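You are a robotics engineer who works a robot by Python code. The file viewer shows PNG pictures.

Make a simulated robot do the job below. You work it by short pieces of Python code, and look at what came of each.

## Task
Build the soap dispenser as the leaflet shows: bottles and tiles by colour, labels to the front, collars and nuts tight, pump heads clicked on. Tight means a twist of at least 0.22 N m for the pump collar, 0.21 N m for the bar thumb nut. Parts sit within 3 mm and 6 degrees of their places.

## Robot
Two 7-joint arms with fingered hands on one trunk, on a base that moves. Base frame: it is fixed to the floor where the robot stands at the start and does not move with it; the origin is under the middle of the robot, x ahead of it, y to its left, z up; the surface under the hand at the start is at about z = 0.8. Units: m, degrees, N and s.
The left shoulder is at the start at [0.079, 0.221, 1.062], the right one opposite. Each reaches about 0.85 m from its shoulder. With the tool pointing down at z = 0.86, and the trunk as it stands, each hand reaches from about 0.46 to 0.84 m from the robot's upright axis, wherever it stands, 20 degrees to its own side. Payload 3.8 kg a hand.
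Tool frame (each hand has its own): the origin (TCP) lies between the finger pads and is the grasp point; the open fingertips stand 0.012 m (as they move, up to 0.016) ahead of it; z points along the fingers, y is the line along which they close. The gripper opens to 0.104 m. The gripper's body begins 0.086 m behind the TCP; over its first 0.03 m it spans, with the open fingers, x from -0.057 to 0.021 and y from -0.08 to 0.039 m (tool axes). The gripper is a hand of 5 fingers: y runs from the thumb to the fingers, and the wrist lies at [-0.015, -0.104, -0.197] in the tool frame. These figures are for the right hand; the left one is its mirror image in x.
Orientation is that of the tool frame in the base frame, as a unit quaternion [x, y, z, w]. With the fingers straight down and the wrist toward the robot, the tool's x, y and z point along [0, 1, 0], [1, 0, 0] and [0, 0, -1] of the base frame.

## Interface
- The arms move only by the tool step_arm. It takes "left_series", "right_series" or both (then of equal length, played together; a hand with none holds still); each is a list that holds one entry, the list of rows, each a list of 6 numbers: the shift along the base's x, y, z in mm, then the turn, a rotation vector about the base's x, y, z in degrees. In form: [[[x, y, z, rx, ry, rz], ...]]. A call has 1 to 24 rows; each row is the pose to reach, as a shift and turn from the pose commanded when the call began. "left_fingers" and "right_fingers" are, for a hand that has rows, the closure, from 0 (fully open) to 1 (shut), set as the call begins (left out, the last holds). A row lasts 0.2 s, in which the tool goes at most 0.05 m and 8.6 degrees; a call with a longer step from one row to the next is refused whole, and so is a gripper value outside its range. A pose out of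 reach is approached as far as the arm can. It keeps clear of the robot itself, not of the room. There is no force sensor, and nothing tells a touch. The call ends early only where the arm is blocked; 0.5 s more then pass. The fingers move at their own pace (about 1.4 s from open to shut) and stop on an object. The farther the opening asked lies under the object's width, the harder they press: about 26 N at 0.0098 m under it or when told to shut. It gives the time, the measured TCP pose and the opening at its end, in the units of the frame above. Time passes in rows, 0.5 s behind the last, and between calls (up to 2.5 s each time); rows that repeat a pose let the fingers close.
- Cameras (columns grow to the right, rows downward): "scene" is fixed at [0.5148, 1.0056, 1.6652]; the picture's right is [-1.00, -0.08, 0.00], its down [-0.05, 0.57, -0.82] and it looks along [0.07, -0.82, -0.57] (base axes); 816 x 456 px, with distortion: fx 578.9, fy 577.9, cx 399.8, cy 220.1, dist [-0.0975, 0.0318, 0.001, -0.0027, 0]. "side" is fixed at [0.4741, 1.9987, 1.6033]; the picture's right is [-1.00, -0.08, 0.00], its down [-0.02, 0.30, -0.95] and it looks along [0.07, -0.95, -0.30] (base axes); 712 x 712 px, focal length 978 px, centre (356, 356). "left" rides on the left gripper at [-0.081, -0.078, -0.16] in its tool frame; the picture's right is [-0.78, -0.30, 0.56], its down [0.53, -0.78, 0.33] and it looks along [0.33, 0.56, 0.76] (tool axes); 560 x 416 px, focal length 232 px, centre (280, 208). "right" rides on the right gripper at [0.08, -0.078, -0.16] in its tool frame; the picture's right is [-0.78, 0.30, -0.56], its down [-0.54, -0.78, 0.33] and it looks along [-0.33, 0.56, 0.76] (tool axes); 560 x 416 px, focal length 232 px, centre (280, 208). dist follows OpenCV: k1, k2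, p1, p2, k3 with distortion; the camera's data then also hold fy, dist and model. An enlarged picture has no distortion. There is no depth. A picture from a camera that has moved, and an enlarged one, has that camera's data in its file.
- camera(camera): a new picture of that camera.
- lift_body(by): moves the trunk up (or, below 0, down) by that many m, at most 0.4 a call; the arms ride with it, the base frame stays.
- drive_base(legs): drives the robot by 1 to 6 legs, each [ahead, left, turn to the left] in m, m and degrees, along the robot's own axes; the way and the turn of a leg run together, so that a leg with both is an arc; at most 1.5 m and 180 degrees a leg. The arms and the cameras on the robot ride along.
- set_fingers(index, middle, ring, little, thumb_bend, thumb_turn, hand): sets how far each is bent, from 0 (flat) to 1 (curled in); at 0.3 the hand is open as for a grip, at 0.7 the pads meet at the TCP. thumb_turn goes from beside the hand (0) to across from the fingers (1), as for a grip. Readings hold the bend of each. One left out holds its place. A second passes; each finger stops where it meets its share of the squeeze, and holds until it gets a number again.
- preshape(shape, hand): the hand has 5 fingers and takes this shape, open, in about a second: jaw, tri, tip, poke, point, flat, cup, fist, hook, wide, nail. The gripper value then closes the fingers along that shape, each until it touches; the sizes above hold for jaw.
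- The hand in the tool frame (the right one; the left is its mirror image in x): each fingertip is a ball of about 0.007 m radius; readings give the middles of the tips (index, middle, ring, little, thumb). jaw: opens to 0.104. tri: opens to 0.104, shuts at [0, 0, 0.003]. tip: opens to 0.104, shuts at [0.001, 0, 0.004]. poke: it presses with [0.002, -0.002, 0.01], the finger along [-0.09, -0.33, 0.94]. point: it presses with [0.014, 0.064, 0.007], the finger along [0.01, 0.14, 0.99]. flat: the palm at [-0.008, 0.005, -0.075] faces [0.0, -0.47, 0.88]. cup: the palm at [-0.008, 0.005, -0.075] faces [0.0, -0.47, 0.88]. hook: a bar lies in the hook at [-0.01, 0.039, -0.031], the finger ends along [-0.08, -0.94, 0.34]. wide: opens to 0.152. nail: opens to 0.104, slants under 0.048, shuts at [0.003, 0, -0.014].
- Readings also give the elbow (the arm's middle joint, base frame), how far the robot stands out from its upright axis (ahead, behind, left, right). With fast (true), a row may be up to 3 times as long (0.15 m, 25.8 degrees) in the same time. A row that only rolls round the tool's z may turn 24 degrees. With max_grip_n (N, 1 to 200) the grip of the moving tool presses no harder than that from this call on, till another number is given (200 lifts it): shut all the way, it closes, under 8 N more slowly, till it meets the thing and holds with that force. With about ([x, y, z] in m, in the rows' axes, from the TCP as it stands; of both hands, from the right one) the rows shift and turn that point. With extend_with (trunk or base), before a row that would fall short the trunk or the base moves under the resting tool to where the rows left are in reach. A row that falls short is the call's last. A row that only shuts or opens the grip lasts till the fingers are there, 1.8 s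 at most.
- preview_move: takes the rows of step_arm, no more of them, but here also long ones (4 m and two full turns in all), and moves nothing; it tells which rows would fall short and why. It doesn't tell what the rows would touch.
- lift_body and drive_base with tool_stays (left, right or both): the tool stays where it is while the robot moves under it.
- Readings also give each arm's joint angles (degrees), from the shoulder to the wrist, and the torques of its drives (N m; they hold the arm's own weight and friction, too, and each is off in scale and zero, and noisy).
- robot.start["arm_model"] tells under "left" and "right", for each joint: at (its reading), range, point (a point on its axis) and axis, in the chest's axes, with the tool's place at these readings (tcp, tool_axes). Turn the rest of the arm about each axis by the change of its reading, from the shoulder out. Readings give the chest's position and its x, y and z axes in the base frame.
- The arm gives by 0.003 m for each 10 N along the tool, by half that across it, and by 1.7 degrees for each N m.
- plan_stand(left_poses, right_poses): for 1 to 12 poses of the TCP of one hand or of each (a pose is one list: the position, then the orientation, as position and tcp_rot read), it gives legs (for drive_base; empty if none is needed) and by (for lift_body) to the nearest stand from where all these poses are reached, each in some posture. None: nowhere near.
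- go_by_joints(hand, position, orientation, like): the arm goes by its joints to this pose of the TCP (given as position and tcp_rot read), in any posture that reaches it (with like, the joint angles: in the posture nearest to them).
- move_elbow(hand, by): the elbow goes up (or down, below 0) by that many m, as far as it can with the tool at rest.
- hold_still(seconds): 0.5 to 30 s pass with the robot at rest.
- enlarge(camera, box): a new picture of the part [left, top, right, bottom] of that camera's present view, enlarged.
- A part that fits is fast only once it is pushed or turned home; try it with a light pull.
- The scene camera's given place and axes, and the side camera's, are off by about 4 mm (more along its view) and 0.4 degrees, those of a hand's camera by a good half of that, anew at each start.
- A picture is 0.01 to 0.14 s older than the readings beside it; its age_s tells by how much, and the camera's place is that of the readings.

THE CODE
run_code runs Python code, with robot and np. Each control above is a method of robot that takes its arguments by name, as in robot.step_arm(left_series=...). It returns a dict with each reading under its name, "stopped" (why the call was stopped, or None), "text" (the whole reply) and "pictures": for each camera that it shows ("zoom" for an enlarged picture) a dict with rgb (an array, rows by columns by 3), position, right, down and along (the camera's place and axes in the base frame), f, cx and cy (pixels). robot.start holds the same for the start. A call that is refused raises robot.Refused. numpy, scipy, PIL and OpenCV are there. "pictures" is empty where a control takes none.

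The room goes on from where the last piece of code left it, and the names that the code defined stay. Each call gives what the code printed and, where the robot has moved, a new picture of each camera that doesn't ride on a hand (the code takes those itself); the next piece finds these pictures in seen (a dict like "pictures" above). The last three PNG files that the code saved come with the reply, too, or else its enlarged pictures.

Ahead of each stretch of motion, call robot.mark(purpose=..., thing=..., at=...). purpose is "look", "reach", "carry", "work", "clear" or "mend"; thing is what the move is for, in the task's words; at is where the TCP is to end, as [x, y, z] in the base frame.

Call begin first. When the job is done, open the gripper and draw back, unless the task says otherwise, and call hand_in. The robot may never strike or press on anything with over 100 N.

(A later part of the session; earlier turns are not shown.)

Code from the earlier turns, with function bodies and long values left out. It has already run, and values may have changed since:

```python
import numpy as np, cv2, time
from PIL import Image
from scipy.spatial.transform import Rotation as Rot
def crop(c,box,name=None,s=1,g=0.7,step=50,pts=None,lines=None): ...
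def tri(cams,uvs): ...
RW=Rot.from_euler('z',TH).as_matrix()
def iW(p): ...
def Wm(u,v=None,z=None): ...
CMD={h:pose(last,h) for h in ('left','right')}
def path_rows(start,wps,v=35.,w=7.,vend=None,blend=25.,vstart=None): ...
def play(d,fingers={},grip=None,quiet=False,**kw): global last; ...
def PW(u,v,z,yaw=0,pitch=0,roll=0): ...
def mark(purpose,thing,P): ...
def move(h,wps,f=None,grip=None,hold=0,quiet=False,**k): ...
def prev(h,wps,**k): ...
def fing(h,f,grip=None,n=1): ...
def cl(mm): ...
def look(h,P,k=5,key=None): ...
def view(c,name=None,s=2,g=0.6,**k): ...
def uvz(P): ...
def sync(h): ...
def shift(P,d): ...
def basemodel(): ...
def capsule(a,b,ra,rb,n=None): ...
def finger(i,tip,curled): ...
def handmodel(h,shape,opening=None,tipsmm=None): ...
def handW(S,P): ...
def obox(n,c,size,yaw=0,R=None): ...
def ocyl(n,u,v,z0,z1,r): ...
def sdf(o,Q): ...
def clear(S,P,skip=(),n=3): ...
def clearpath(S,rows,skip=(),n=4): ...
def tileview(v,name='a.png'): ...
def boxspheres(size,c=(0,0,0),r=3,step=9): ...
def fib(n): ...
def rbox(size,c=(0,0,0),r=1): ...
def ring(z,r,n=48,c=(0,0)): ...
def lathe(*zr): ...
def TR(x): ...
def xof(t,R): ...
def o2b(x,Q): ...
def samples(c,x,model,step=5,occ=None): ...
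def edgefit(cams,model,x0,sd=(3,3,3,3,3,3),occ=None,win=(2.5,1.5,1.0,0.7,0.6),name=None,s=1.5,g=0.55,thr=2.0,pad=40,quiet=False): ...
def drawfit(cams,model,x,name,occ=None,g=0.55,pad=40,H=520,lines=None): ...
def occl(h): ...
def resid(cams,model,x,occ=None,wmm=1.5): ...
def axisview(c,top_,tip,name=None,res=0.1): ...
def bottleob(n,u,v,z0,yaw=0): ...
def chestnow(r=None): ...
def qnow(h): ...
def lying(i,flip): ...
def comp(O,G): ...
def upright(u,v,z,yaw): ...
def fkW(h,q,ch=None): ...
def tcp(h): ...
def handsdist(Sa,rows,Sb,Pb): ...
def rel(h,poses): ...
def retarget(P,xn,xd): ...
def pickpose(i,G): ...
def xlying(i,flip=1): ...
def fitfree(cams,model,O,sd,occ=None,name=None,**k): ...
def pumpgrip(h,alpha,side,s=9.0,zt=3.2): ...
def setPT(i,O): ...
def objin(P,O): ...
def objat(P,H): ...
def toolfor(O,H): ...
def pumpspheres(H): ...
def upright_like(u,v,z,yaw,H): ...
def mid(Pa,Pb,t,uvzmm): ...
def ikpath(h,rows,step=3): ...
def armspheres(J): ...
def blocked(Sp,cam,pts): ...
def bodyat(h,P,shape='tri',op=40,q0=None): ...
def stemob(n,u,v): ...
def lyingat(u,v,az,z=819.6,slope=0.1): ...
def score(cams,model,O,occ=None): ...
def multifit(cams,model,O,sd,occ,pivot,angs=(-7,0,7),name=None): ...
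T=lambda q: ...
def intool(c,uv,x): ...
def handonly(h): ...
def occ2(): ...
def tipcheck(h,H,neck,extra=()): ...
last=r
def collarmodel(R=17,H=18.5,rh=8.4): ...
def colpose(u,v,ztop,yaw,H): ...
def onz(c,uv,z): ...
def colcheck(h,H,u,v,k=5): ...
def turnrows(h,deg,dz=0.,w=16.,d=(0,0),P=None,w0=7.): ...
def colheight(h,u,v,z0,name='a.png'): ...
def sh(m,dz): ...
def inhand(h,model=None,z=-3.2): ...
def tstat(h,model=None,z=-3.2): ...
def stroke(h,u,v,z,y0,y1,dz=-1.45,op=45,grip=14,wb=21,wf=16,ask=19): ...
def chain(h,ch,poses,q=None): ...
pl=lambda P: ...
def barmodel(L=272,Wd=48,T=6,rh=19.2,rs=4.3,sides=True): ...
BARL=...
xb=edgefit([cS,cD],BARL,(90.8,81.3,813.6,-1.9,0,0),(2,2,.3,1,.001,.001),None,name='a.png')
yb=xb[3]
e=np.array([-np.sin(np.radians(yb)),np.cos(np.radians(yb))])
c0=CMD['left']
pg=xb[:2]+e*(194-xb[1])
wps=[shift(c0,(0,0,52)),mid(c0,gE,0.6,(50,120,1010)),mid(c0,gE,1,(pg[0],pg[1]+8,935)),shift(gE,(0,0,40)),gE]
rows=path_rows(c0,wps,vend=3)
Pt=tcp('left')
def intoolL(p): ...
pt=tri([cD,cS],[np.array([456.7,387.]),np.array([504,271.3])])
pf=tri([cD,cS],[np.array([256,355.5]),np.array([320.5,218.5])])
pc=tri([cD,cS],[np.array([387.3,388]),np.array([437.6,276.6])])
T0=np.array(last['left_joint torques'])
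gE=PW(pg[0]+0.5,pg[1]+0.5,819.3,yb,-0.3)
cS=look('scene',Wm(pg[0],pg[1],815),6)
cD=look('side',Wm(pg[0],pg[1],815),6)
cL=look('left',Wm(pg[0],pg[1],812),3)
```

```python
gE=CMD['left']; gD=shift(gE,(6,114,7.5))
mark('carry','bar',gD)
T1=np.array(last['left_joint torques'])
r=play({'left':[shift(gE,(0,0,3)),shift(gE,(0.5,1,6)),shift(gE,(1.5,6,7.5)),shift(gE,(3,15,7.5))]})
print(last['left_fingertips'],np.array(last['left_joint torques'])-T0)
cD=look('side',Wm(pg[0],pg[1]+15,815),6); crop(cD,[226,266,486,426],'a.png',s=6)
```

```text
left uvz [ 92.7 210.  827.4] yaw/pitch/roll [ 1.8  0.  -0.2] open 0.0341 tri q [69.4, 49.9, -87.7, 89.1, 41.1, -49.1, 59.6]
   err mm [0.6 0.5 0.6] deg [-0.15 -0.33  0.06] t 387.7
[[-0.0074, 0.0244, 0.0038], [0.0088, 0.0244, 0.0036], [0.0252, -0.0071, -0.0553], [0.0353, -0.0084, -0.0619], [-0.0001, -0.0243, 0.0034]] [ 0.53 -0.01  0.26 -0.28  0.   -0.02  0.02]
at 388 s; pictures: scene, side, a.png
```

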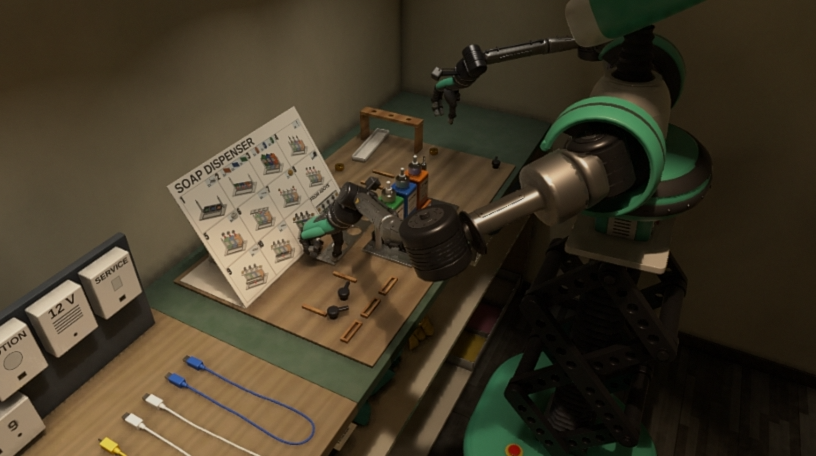

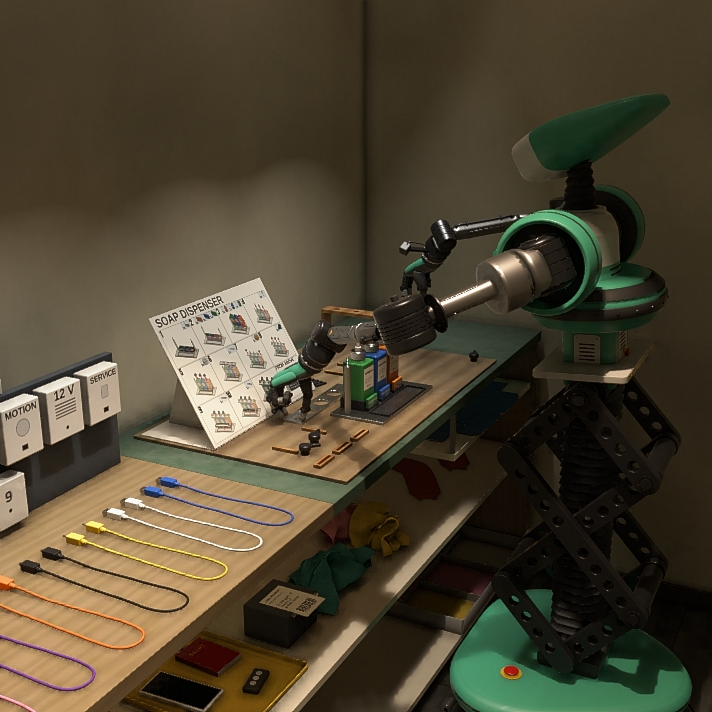

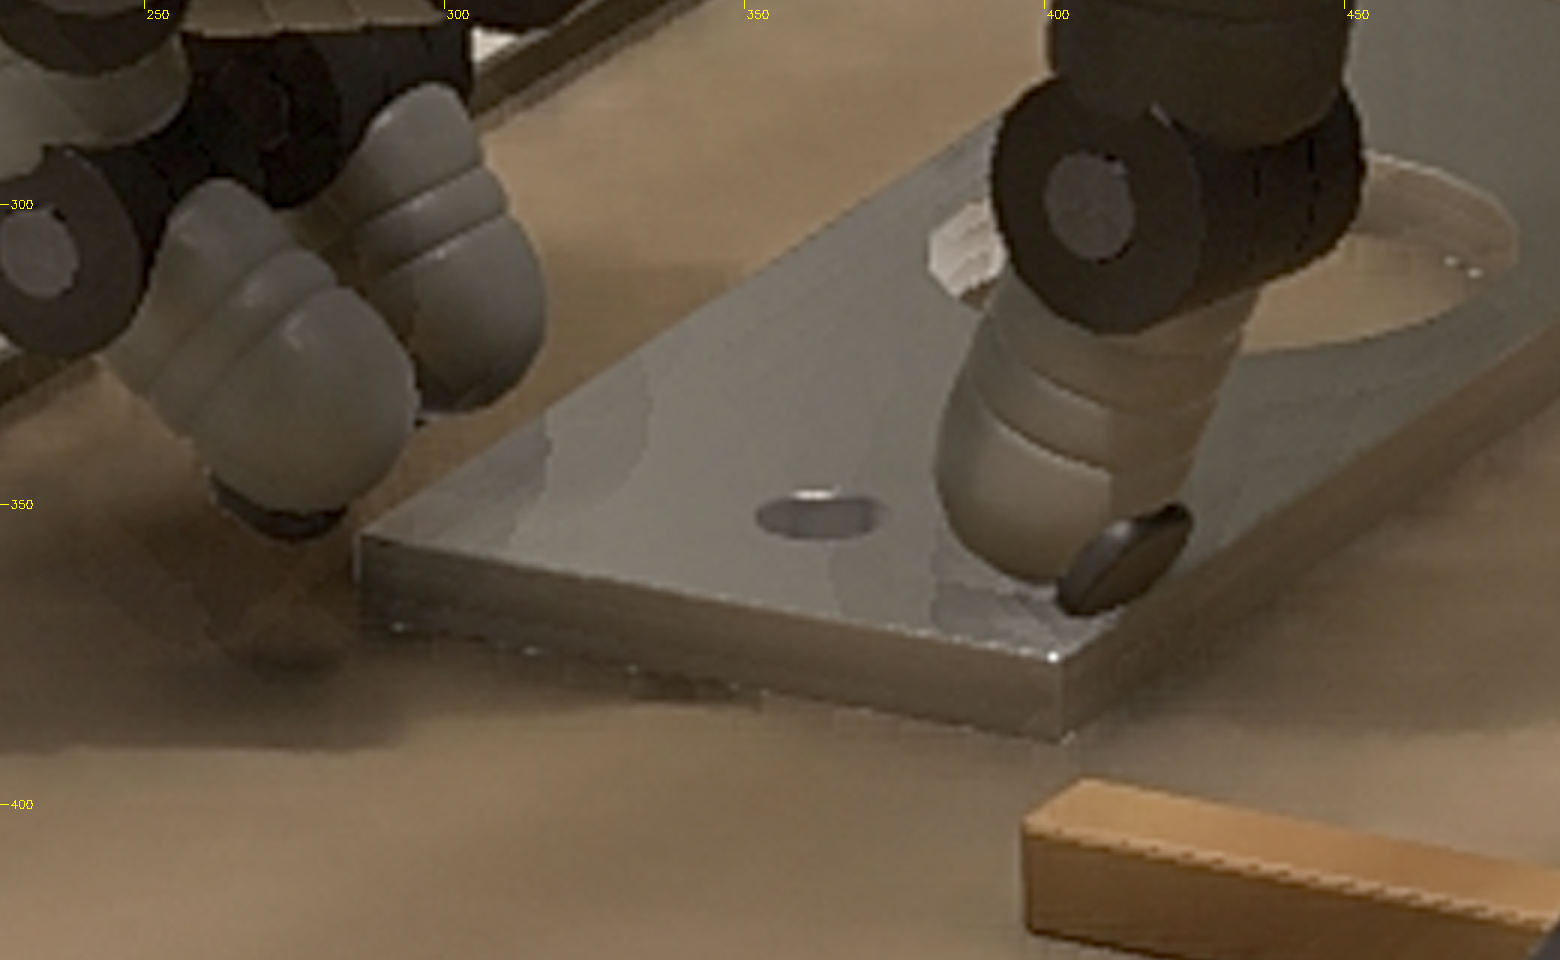

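```python
g=PW(88,200,858,yb,0)
mark('mend','bar',g)
r=move('left',[g],v=20,quiet=True)
r=robot.preshape(shape='nail',hand='left'); last=r; print(last['left_fingertips'],last['left_bend'])
r=play({'left':[shift(g,(0,-2,-4)),shift(g,(0,-4,-10)),shift(g,(0,-5,-14))]},{'left':cl(54)},quiet=True)
print(last['left_opening'],last['left_fingertips'],last['left_bend'],uvz(tcp('left')))
cD=look('side',Wm(88,195,835),6); cS=look('scene',Wm(88,195,835),6); cL=look('left',Wm(88,195,835),3)
crop(cD,[226,236,486,426],'a.png',s=5); view(cL,'c.png',s=1.6)
```

```text
[[-0.0007, 0.0553, 0.0041], [0.009, -0.0035, -0.0426], [0.0258, -0.007, -0.0551], [0.0355, -0.008, -0.0619], [0.0007, -0.0585, 0.0026]] [0.32, 0.9, 0.95, 0.96, 0.35, 0.98]
0.0596 [[0.0, 0.0341, -0.0006], [0.009, -0.0042, -0.0477], [0.025, -0.0071, -0.0551], [0.0355, -0.008, -0.0619], [-0.0011, -0.0306, -0.0113]] [0.51, 0.94, 0.96, 0.97, 0.4, 1.0] [ 88.96 194.72 844.51   1.79   0.02  -0.14]
at 391 s; pictures: scene, side, a.png, c.png
```

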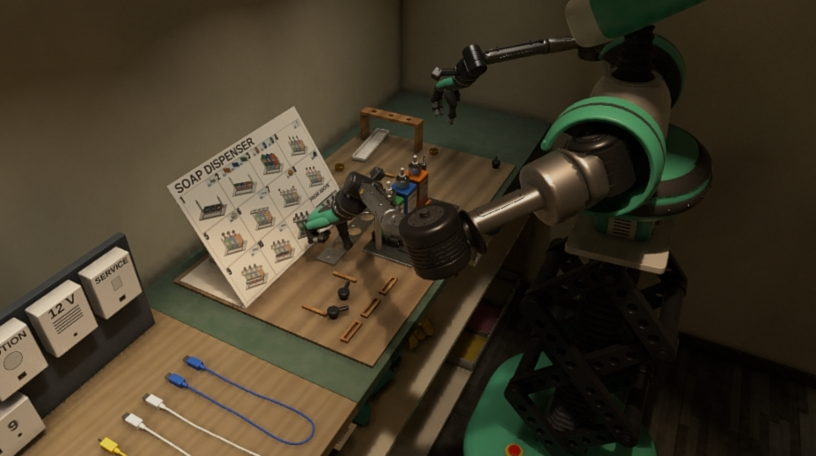

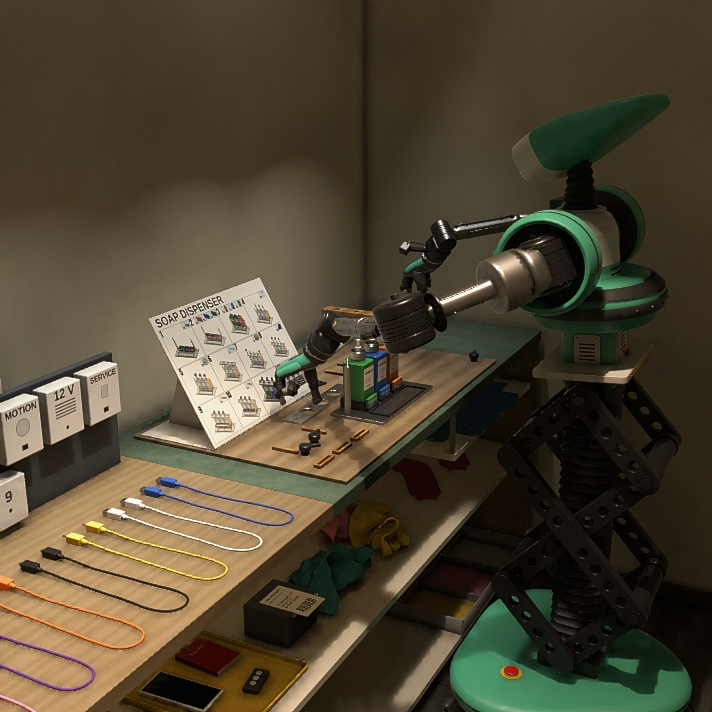

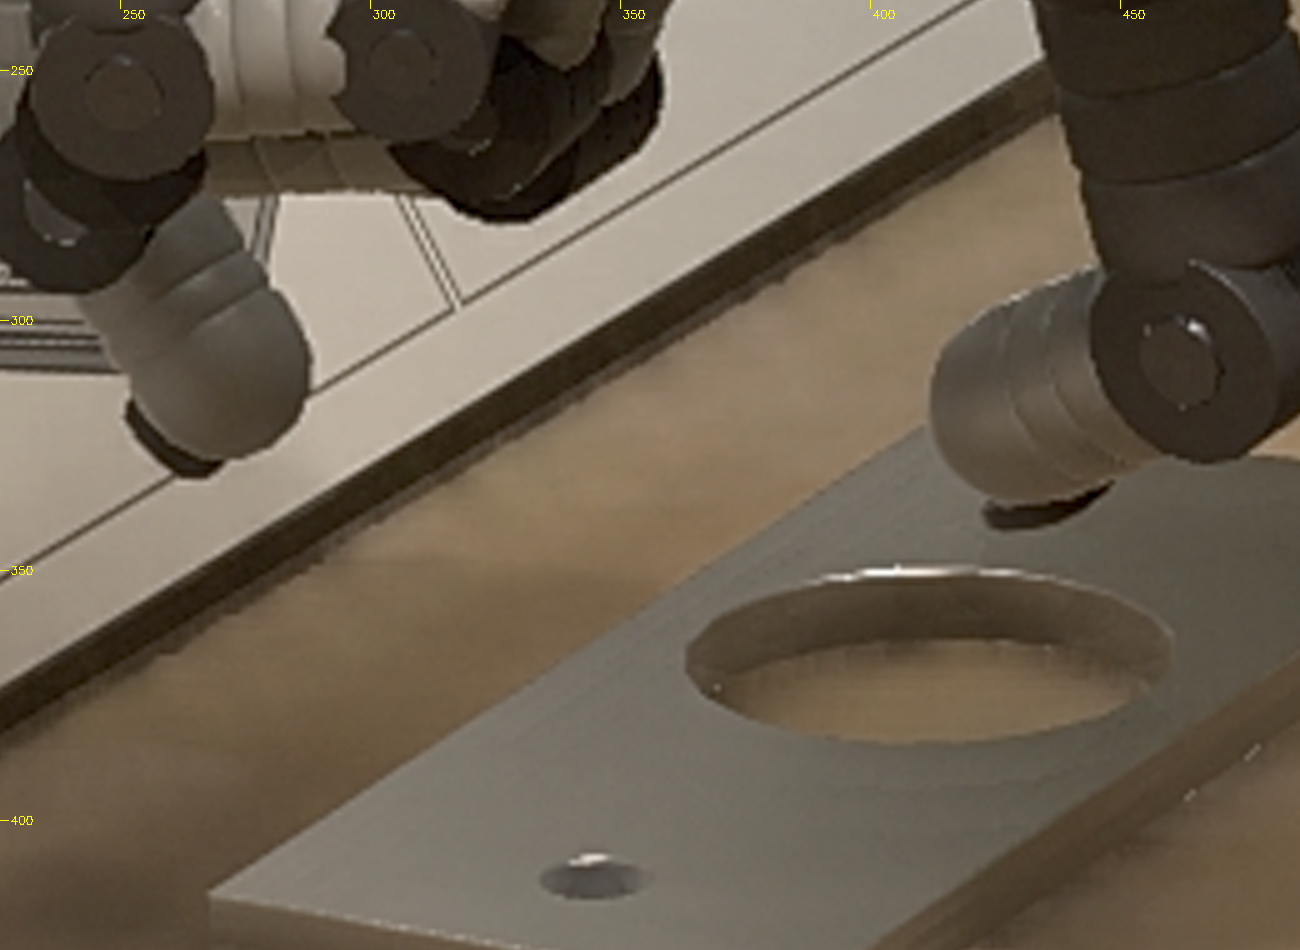

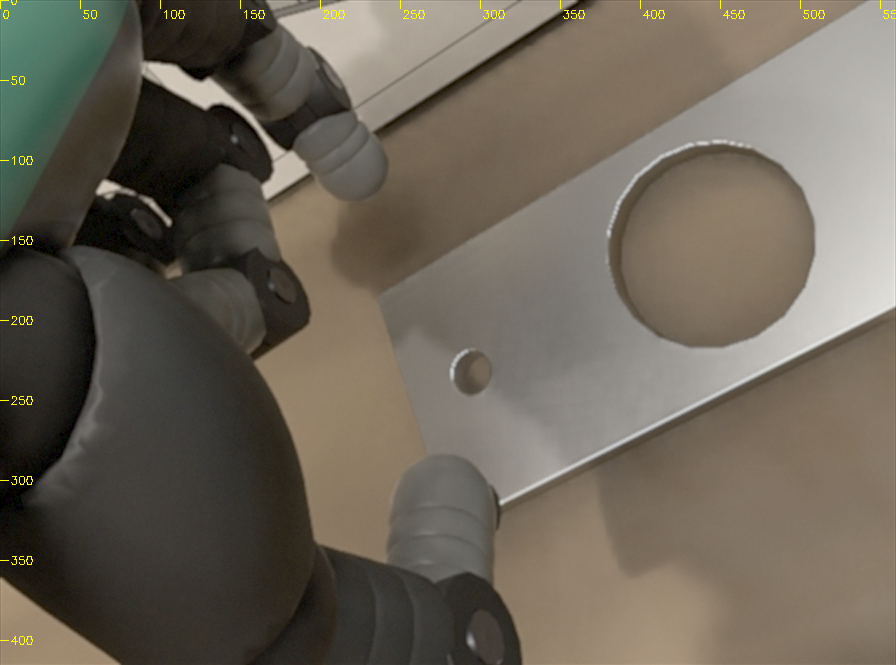

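```python
r=play({'left':[shift(CMD['left'],(0,0,-4)),shift(CMD['left'],(0,0,-8))]},{'left':cl(48)},quiet=True)
print(last['left_opening'],last['left_fingertips'],last['left_bend'],uvz(tcp('left')))
cD=look('side',Wm(88,195,835),6); cS=look('scene',Wm(88,195,835),6); cL=look('left',Wm(88,195,835),3)
crop(cD,[226,246,486,426],'a.png',s=6); view(cL,'c.png',s=1.6); crop(cS,[278,140,538,300],'b.png',s=5)
```

```text
0.0367 [[-0.0014, 0.0258, -0.0108], [0.0088, -0.0032, -0.0488], [0.0253, -0.0064, -0.0569], [0.0376, -0.009, -0.0639], [-0.0003, -0.0264, -0.014]] [0.64, 0.94, 0.96, 0.97, 0.41, 1.0] [ 88.46 193.35 836.53   1.84  -0.    -0.17]
at 392 s; pictures: scene, side, a.png, c.png, b.png
```

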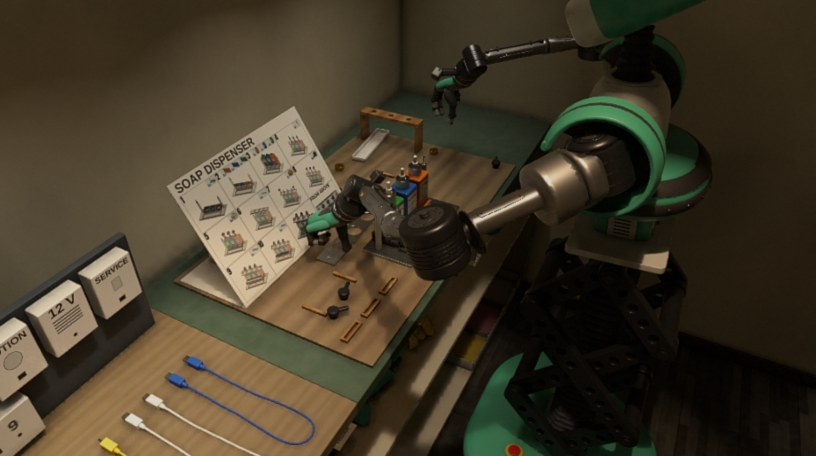

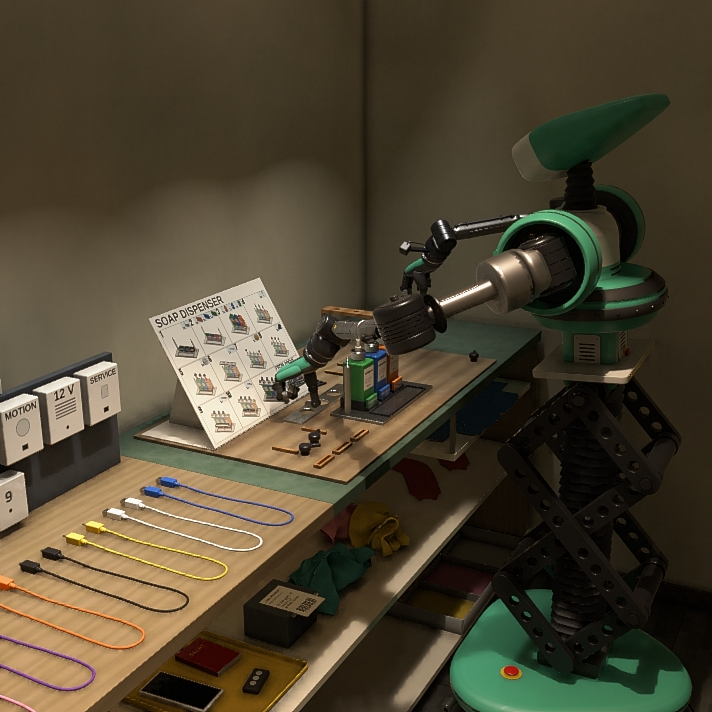

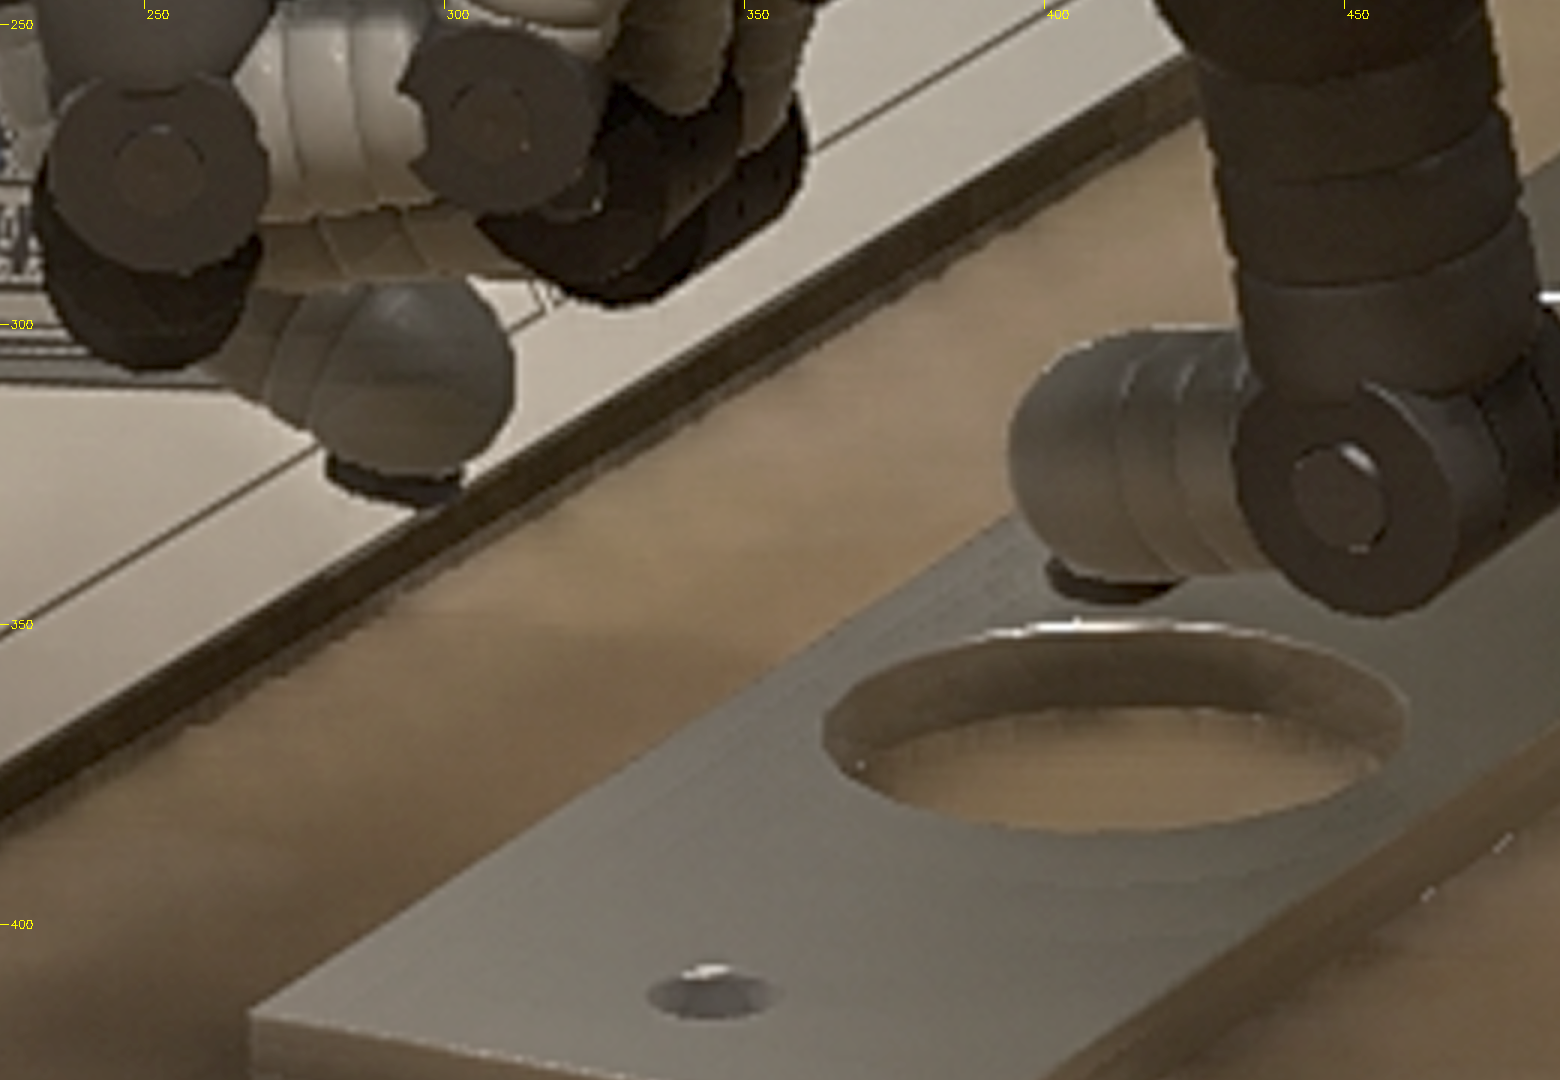

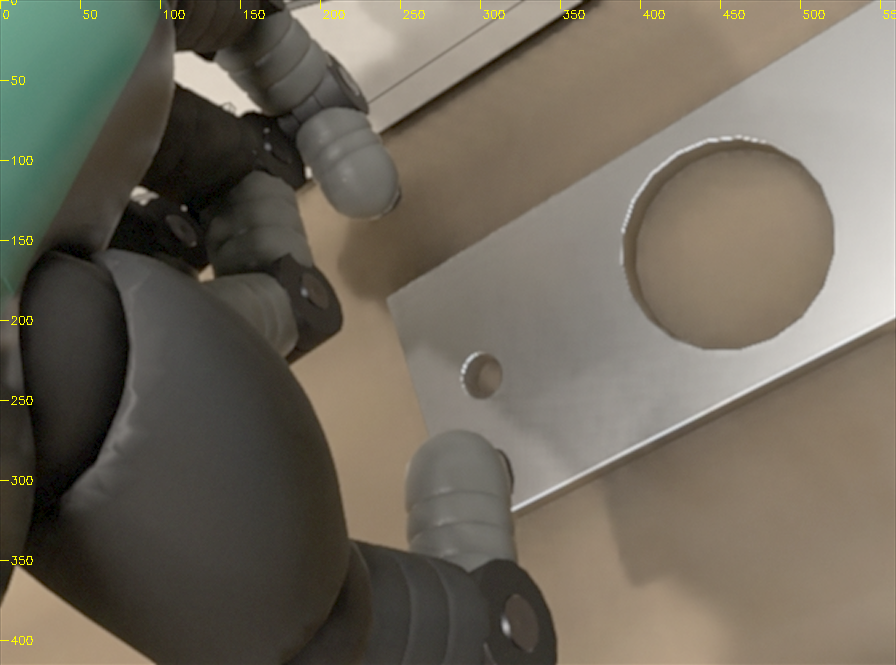

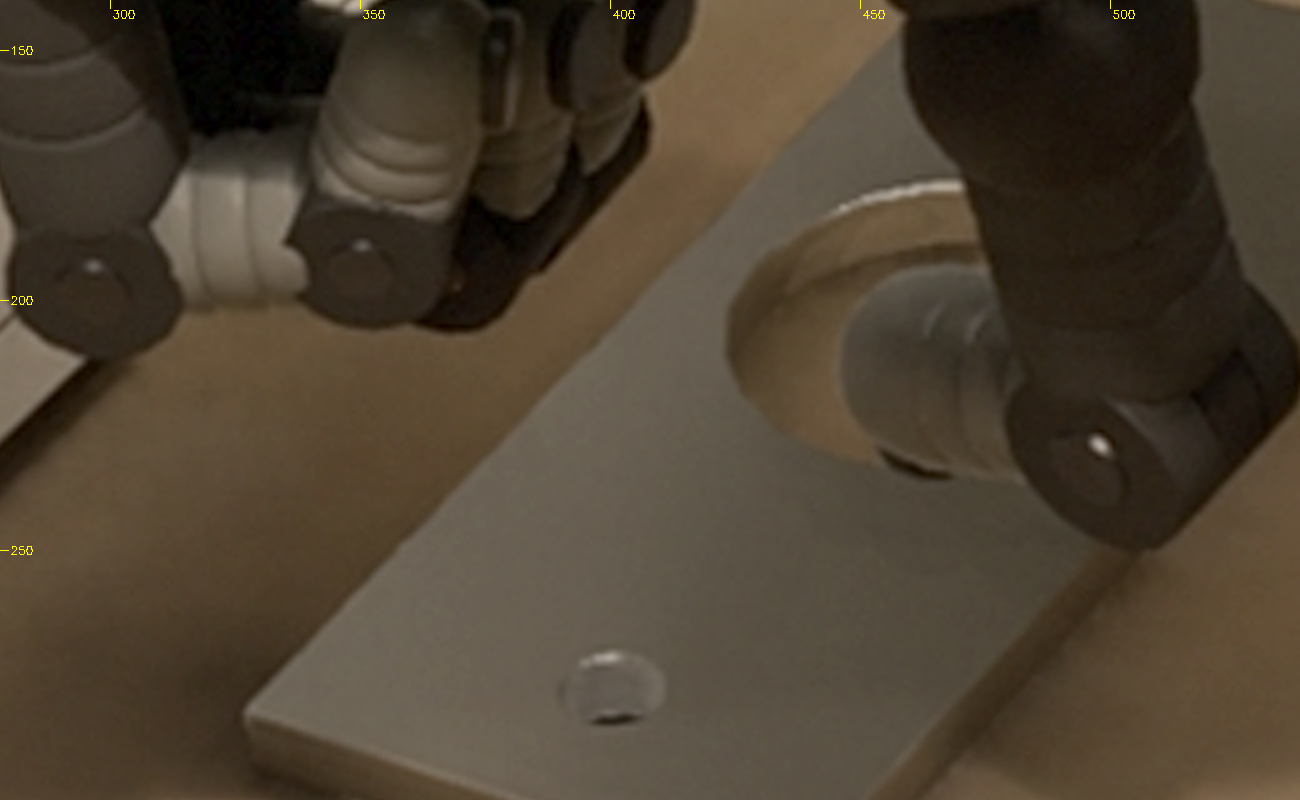

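```python
cS=look('scene',Wm(90,100,812),4); cL=look('left',Wm(90,150,812),2)
xb=edgefit([cL,cS],BARL,xb,(2,2,.2,1,.001,.001),occl('left'),name='b.png')
yb=xb[3]; e=np.array([-np.sin(np.radians(yb)),np.cos(np.radians(yb))]); pw=xb[:2]+34.2*e; print(pw)
gW=PW(pw[0],pw[1],811.5,yb-90,0); gW=(gW[0],gW[1]*Rot.from_euler('x',0,degrees=True))
def tiltY(P,deg):
    """finger side up (deg>0) about the tool's x axis"""
    R=P[1]*Rot.from_euler('x',-deg,degrees=True); return (P[0],R)
gW=tiltY(gW,2); print('y axis',RW.T@gW[1].apply([0,1,0]))
Sh=handonly('left'); hov=shift(gW,(0,0,16))
wps=[mid(CMD['left'],hov,0.5,(89,160,848)),hov]; rows=path_rows(CMD['left'],wps,vend=5)
print(len(rows),clearpath(Sh,rows+[gW],skip=('board','bar'),n=4)); prev('left',wps+[gW,shift(gW,(0,0,14)),shift(gW,(-10,180,14)),shift(gW,(-49,250,14))])
mark('reach','bar',gW)
r=play({'left':rows})
cL=look('left',Wm(pw[0],pw[1],812),2); cS=look('scene',Wm(pw[0],pw[1],812),5); cD=look('side',Wm(pw[0],pw[1],812),6)
xb2=edgefit([cL],BARL,xb,(2,2,.001,1,.001,.001),occl('left'),name='a.png'); print(uvz(tcp('left')),last['left_fingertips'])
```

```text
fit [ 91.06  79.81 813.06   1.51   0.    -0.  ] sd [0.06 0.05 0.08 0.04 0.   0.  ] n [412, 170]
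[ 90.1583 113.9961]
y axis [ 0.0263 -0.999   0.0349]
15 [(22.4, 'leaflet', (42, 18, -35), 15), (26.7, 'p_greenc', (-88, -86, -170), 0), (37.0, 'p_greenb', (-88, -86, -170), 0), (38.6, 'studL', (-88, -86, -170), 0)]
every row is in reach
left fingertips at the last pose, as now bent (base frame): [[0.775, 0.121, 0.841], [0.797, 0.148, 0.874], [0.813, 0.146, 0.882], [0.824, 0.143, 0.889], [0.796, 0.174, 0.839]]
left uvz [ 90.1 113.4 828.7] yaw/pitch/roll [-88.5   2.4  -0.1] open 0.0479 nail q [70.2, 26.6, -78.2, 46.8, 114.1, -65.7, -82.4]
   err mm [-0.  -0.6  1.2] deg [-0.36  0.13  0.01] t 395.3
fit [ 91.12  80.86 813.06   1.63   0.    -0.  ] sd [0.13 0.08 0.   0.09 0.   0.  ] n [201]
[ 89.84 113.28 828.56 -88.44   2.3   -0.12] [[-0.0016, 0.0314, -0.0137], [0.0089, -0.0039, -0.047], [0.025, -0.0074, -0.0545], [0.0365, -0.0086, -0.0613], [-0.0006, -0.0314, -0.014]]
at 395 s; pictures: scene, side, b.png, a.png
```

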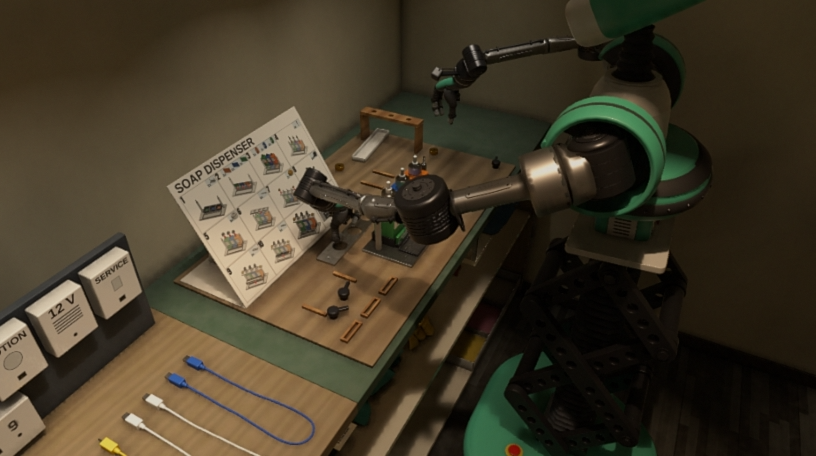

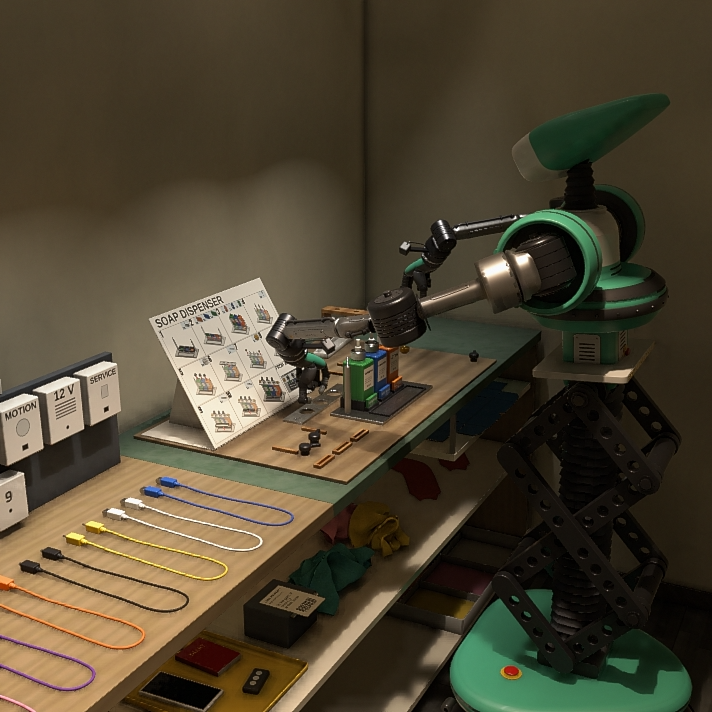

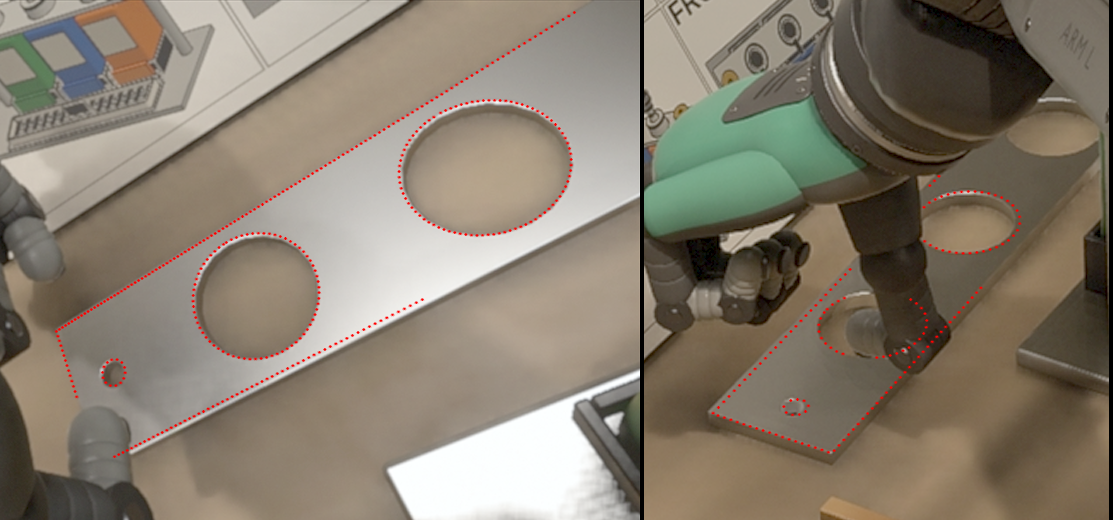

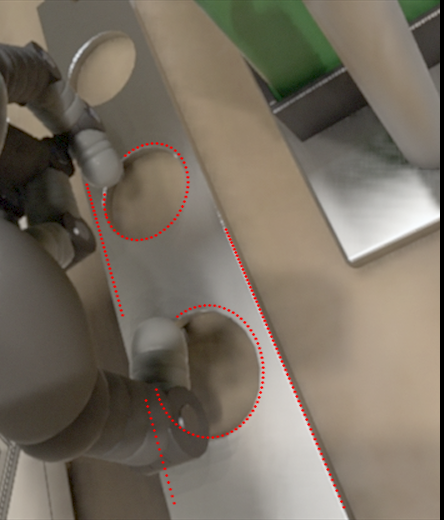

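```python
gW=PW(90.3,114.9,811.0,-88.4,0); gW=tiltY(gW,-0.3)
T0=np.array(last['left_joint torques'])
rows=[shift(gW,(0,0,z)) for z in (15,13.5,12,10.5,8,5,2.5,1,0)]
r=play({'left':rows},{'left':cl(36)})
print(uvz(tcp('left')),last['left_fingertips'],np.array(last['left_joint torques'])-T0)
cL=look('left',Wm(pw[0],pw[1],812),3); cS=look('scene',Wm(pw[0],pw[1],812),6); cD=look('side',Wm(pw[0],pw[1],812),6)
view(cL,'a.png',s=2); Image.fromarray(np.hstack([crop(cD,[256,276,456,426],s=4.6),crop(cS,[308,150,508,300],s=4.6)])).save('b.png')
```

```text
left uvz [ 90.9 113.9 811.8] yaw/pitch/roll [-88.4   0.   -0.1] open 0.0369 nail q [69.7, 24.2, -78.9, 43.5, 112.3, -65.2, -82.9]
   err mm [ 0.6 -1.   0.8] deg [-0.32  0.1   0.03] t 397.5
[ 90.68 113.44 811.77 -88.45   0.04  -0.06] [[-0.0023, 0.0249, -0.0135], [0.0089, -0.0039, -0.047], [0.025, -0.0074, -0.0545], [0.0362, -0.0087, -0.062], [-0.0012, -0.0263, -0.0151]] [-0.77 -0.62 -0.11 -0.48  0.06 -0.02 -0.04]
at 398 s; pictures: scene, side, a.png, b.png
```

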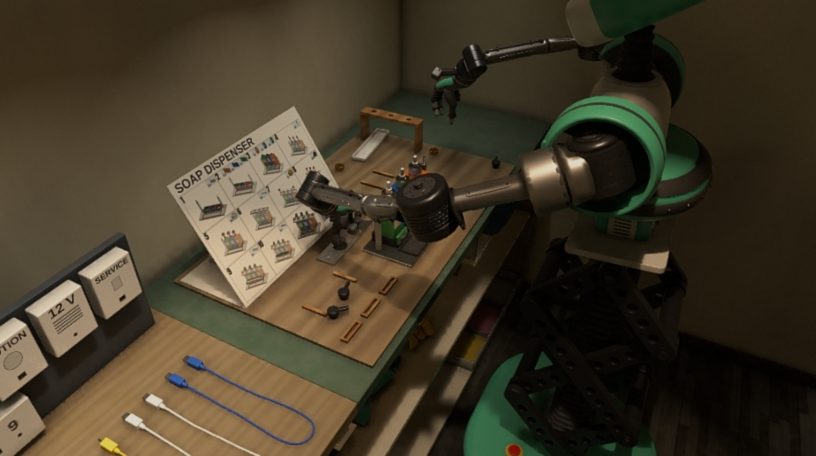

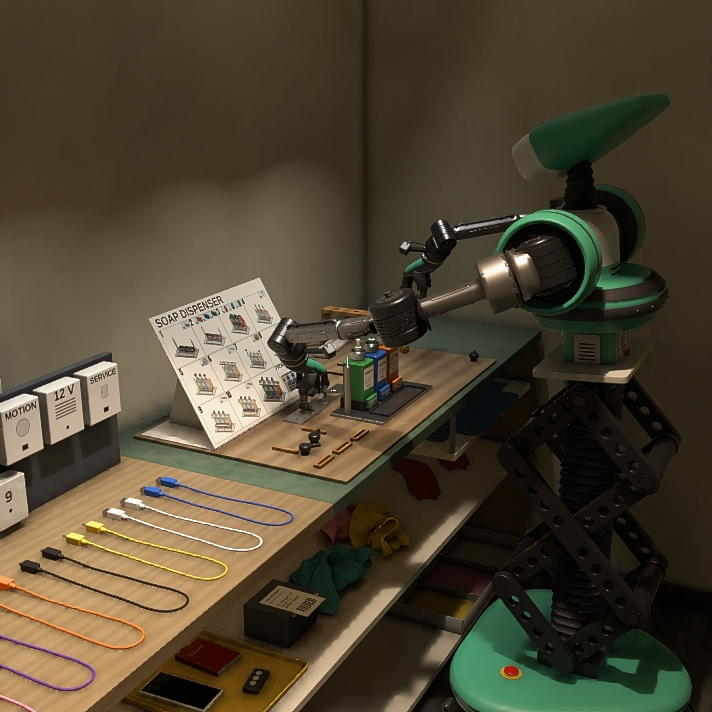

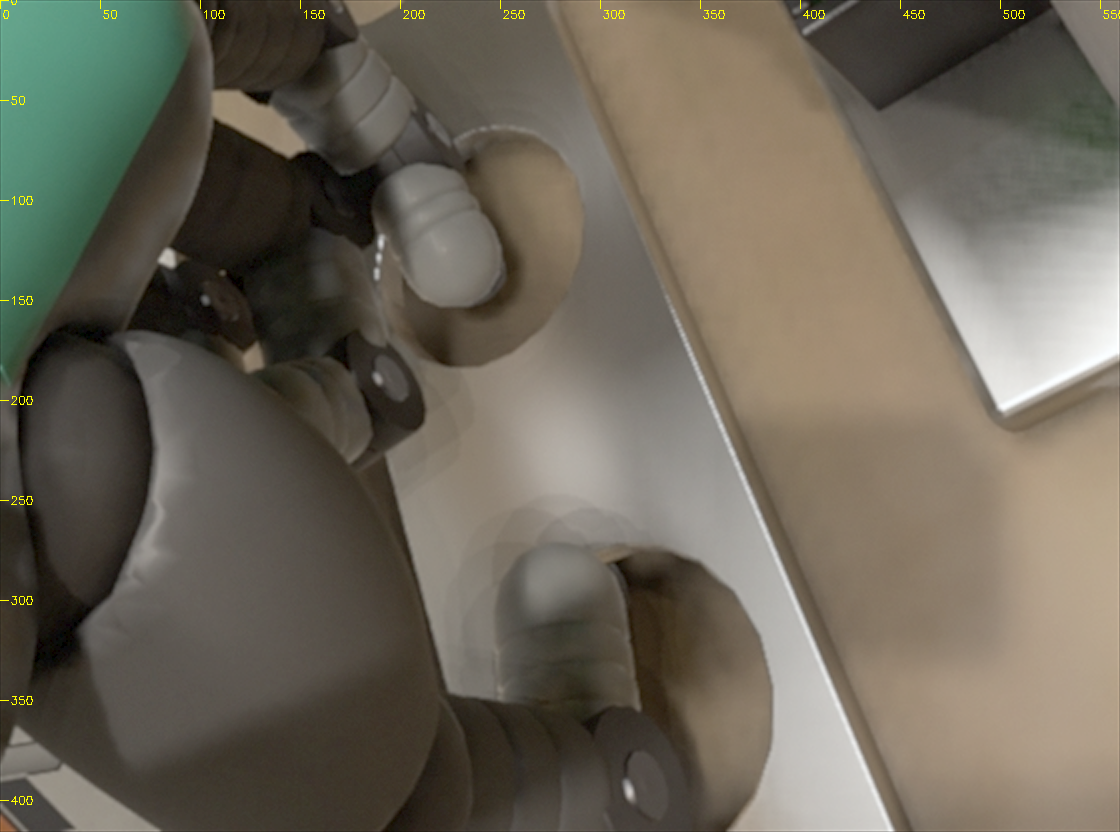

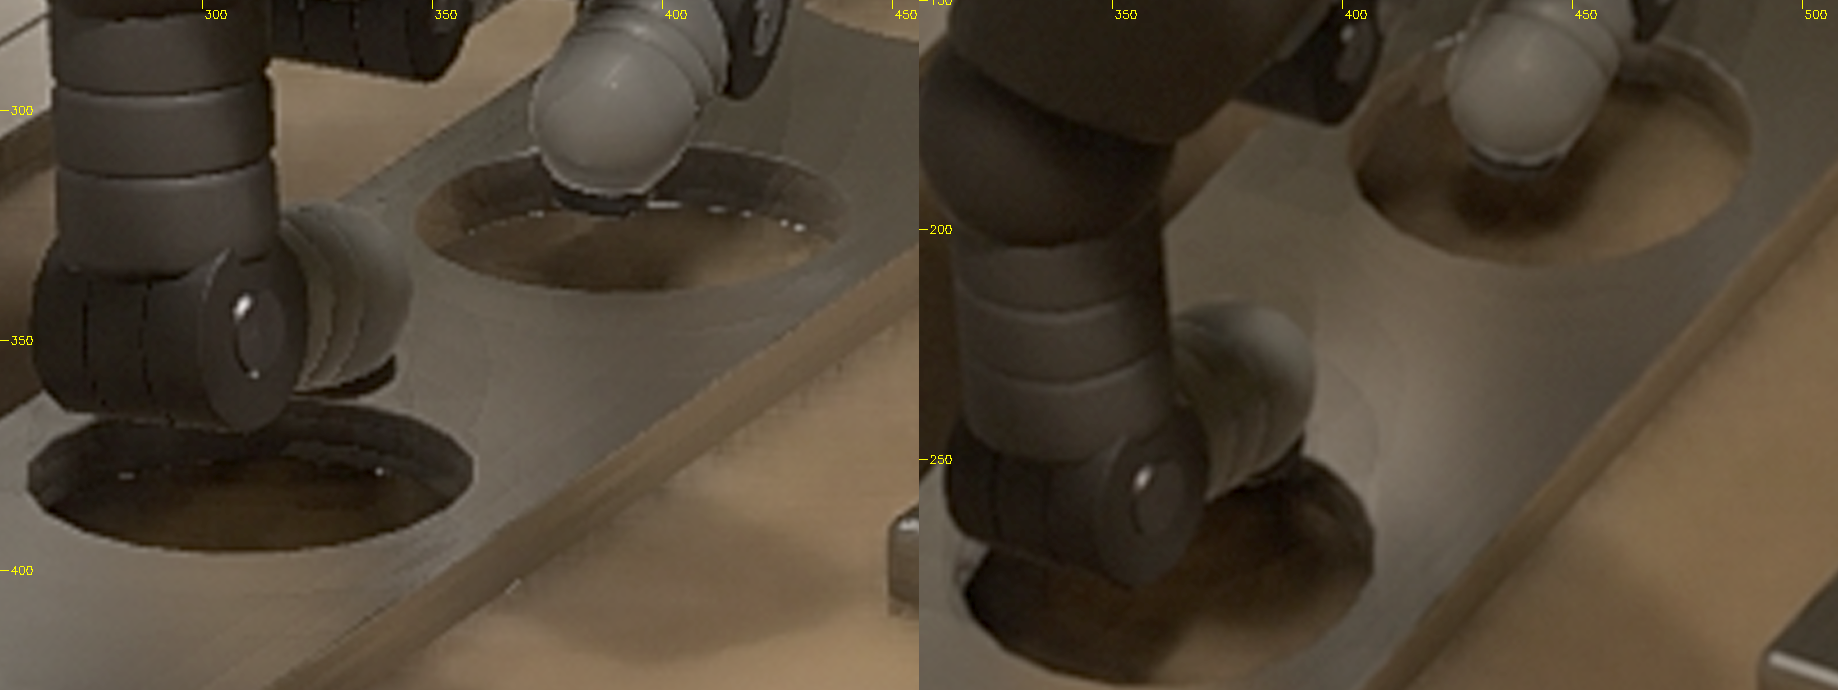

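```python
T0=np.array(last['left_joint torques'])
c0=CMD['left']
r=play({'left':[shift(c0,(0.4,0.5,-2)),shift(c0,(0.6,0.6,-5)),shift(c0,(0.6,0.6,-7.5)),shift(c0,(0.6,0.6,-9))]})
print(uvz(tcp('left')),last['left_fingertips'],np.array(last['left_joint torques'])-T0)
def webpics():
    cL=look('left',Wm(pw[0],pw[1],812),3); cS=look('scene',Wm(pw[0],pw[1],812),6); cD=look('side',Wm(pw[0],pw[1],812),6)
    view(cL,'a.png',s=1.6); Image.fromarray(np.hstack([crop(cD,[256,276,456,426],s=4.6),crop(cS,[308,150,508,300],s=4.6)])).save('b.png')
webpics()
```

```text
left uvz [ 91.1 114.  802.2] yaw/pitch/roll [-88.4   0.   -0.1] open 0.0369 nail q [69.0, 23.0, -78.5, 41.1, 112.3, -65.2, -84.6]
   err mm [ 0.2 -1.5  0.2] deg [-0.32  0.1   0.03] t 398.9
[ 91.05 114.53 801.66 -88.41  -0.03  -0.07] [[-0.0023, 0.0249, -0.0135], [0.0089, -0.0039, -0.047], [0.025, -0.0074, -0.0545], [0.0362, -0.0087, -0.062], [-0.0012, -0.0263, -0.0151]] [ 0.01 -0.17 -0.37 -0.14 -0.02 -0.03 -0.06]
at 399 s; pictures: scene, side, a.png, b.png
```

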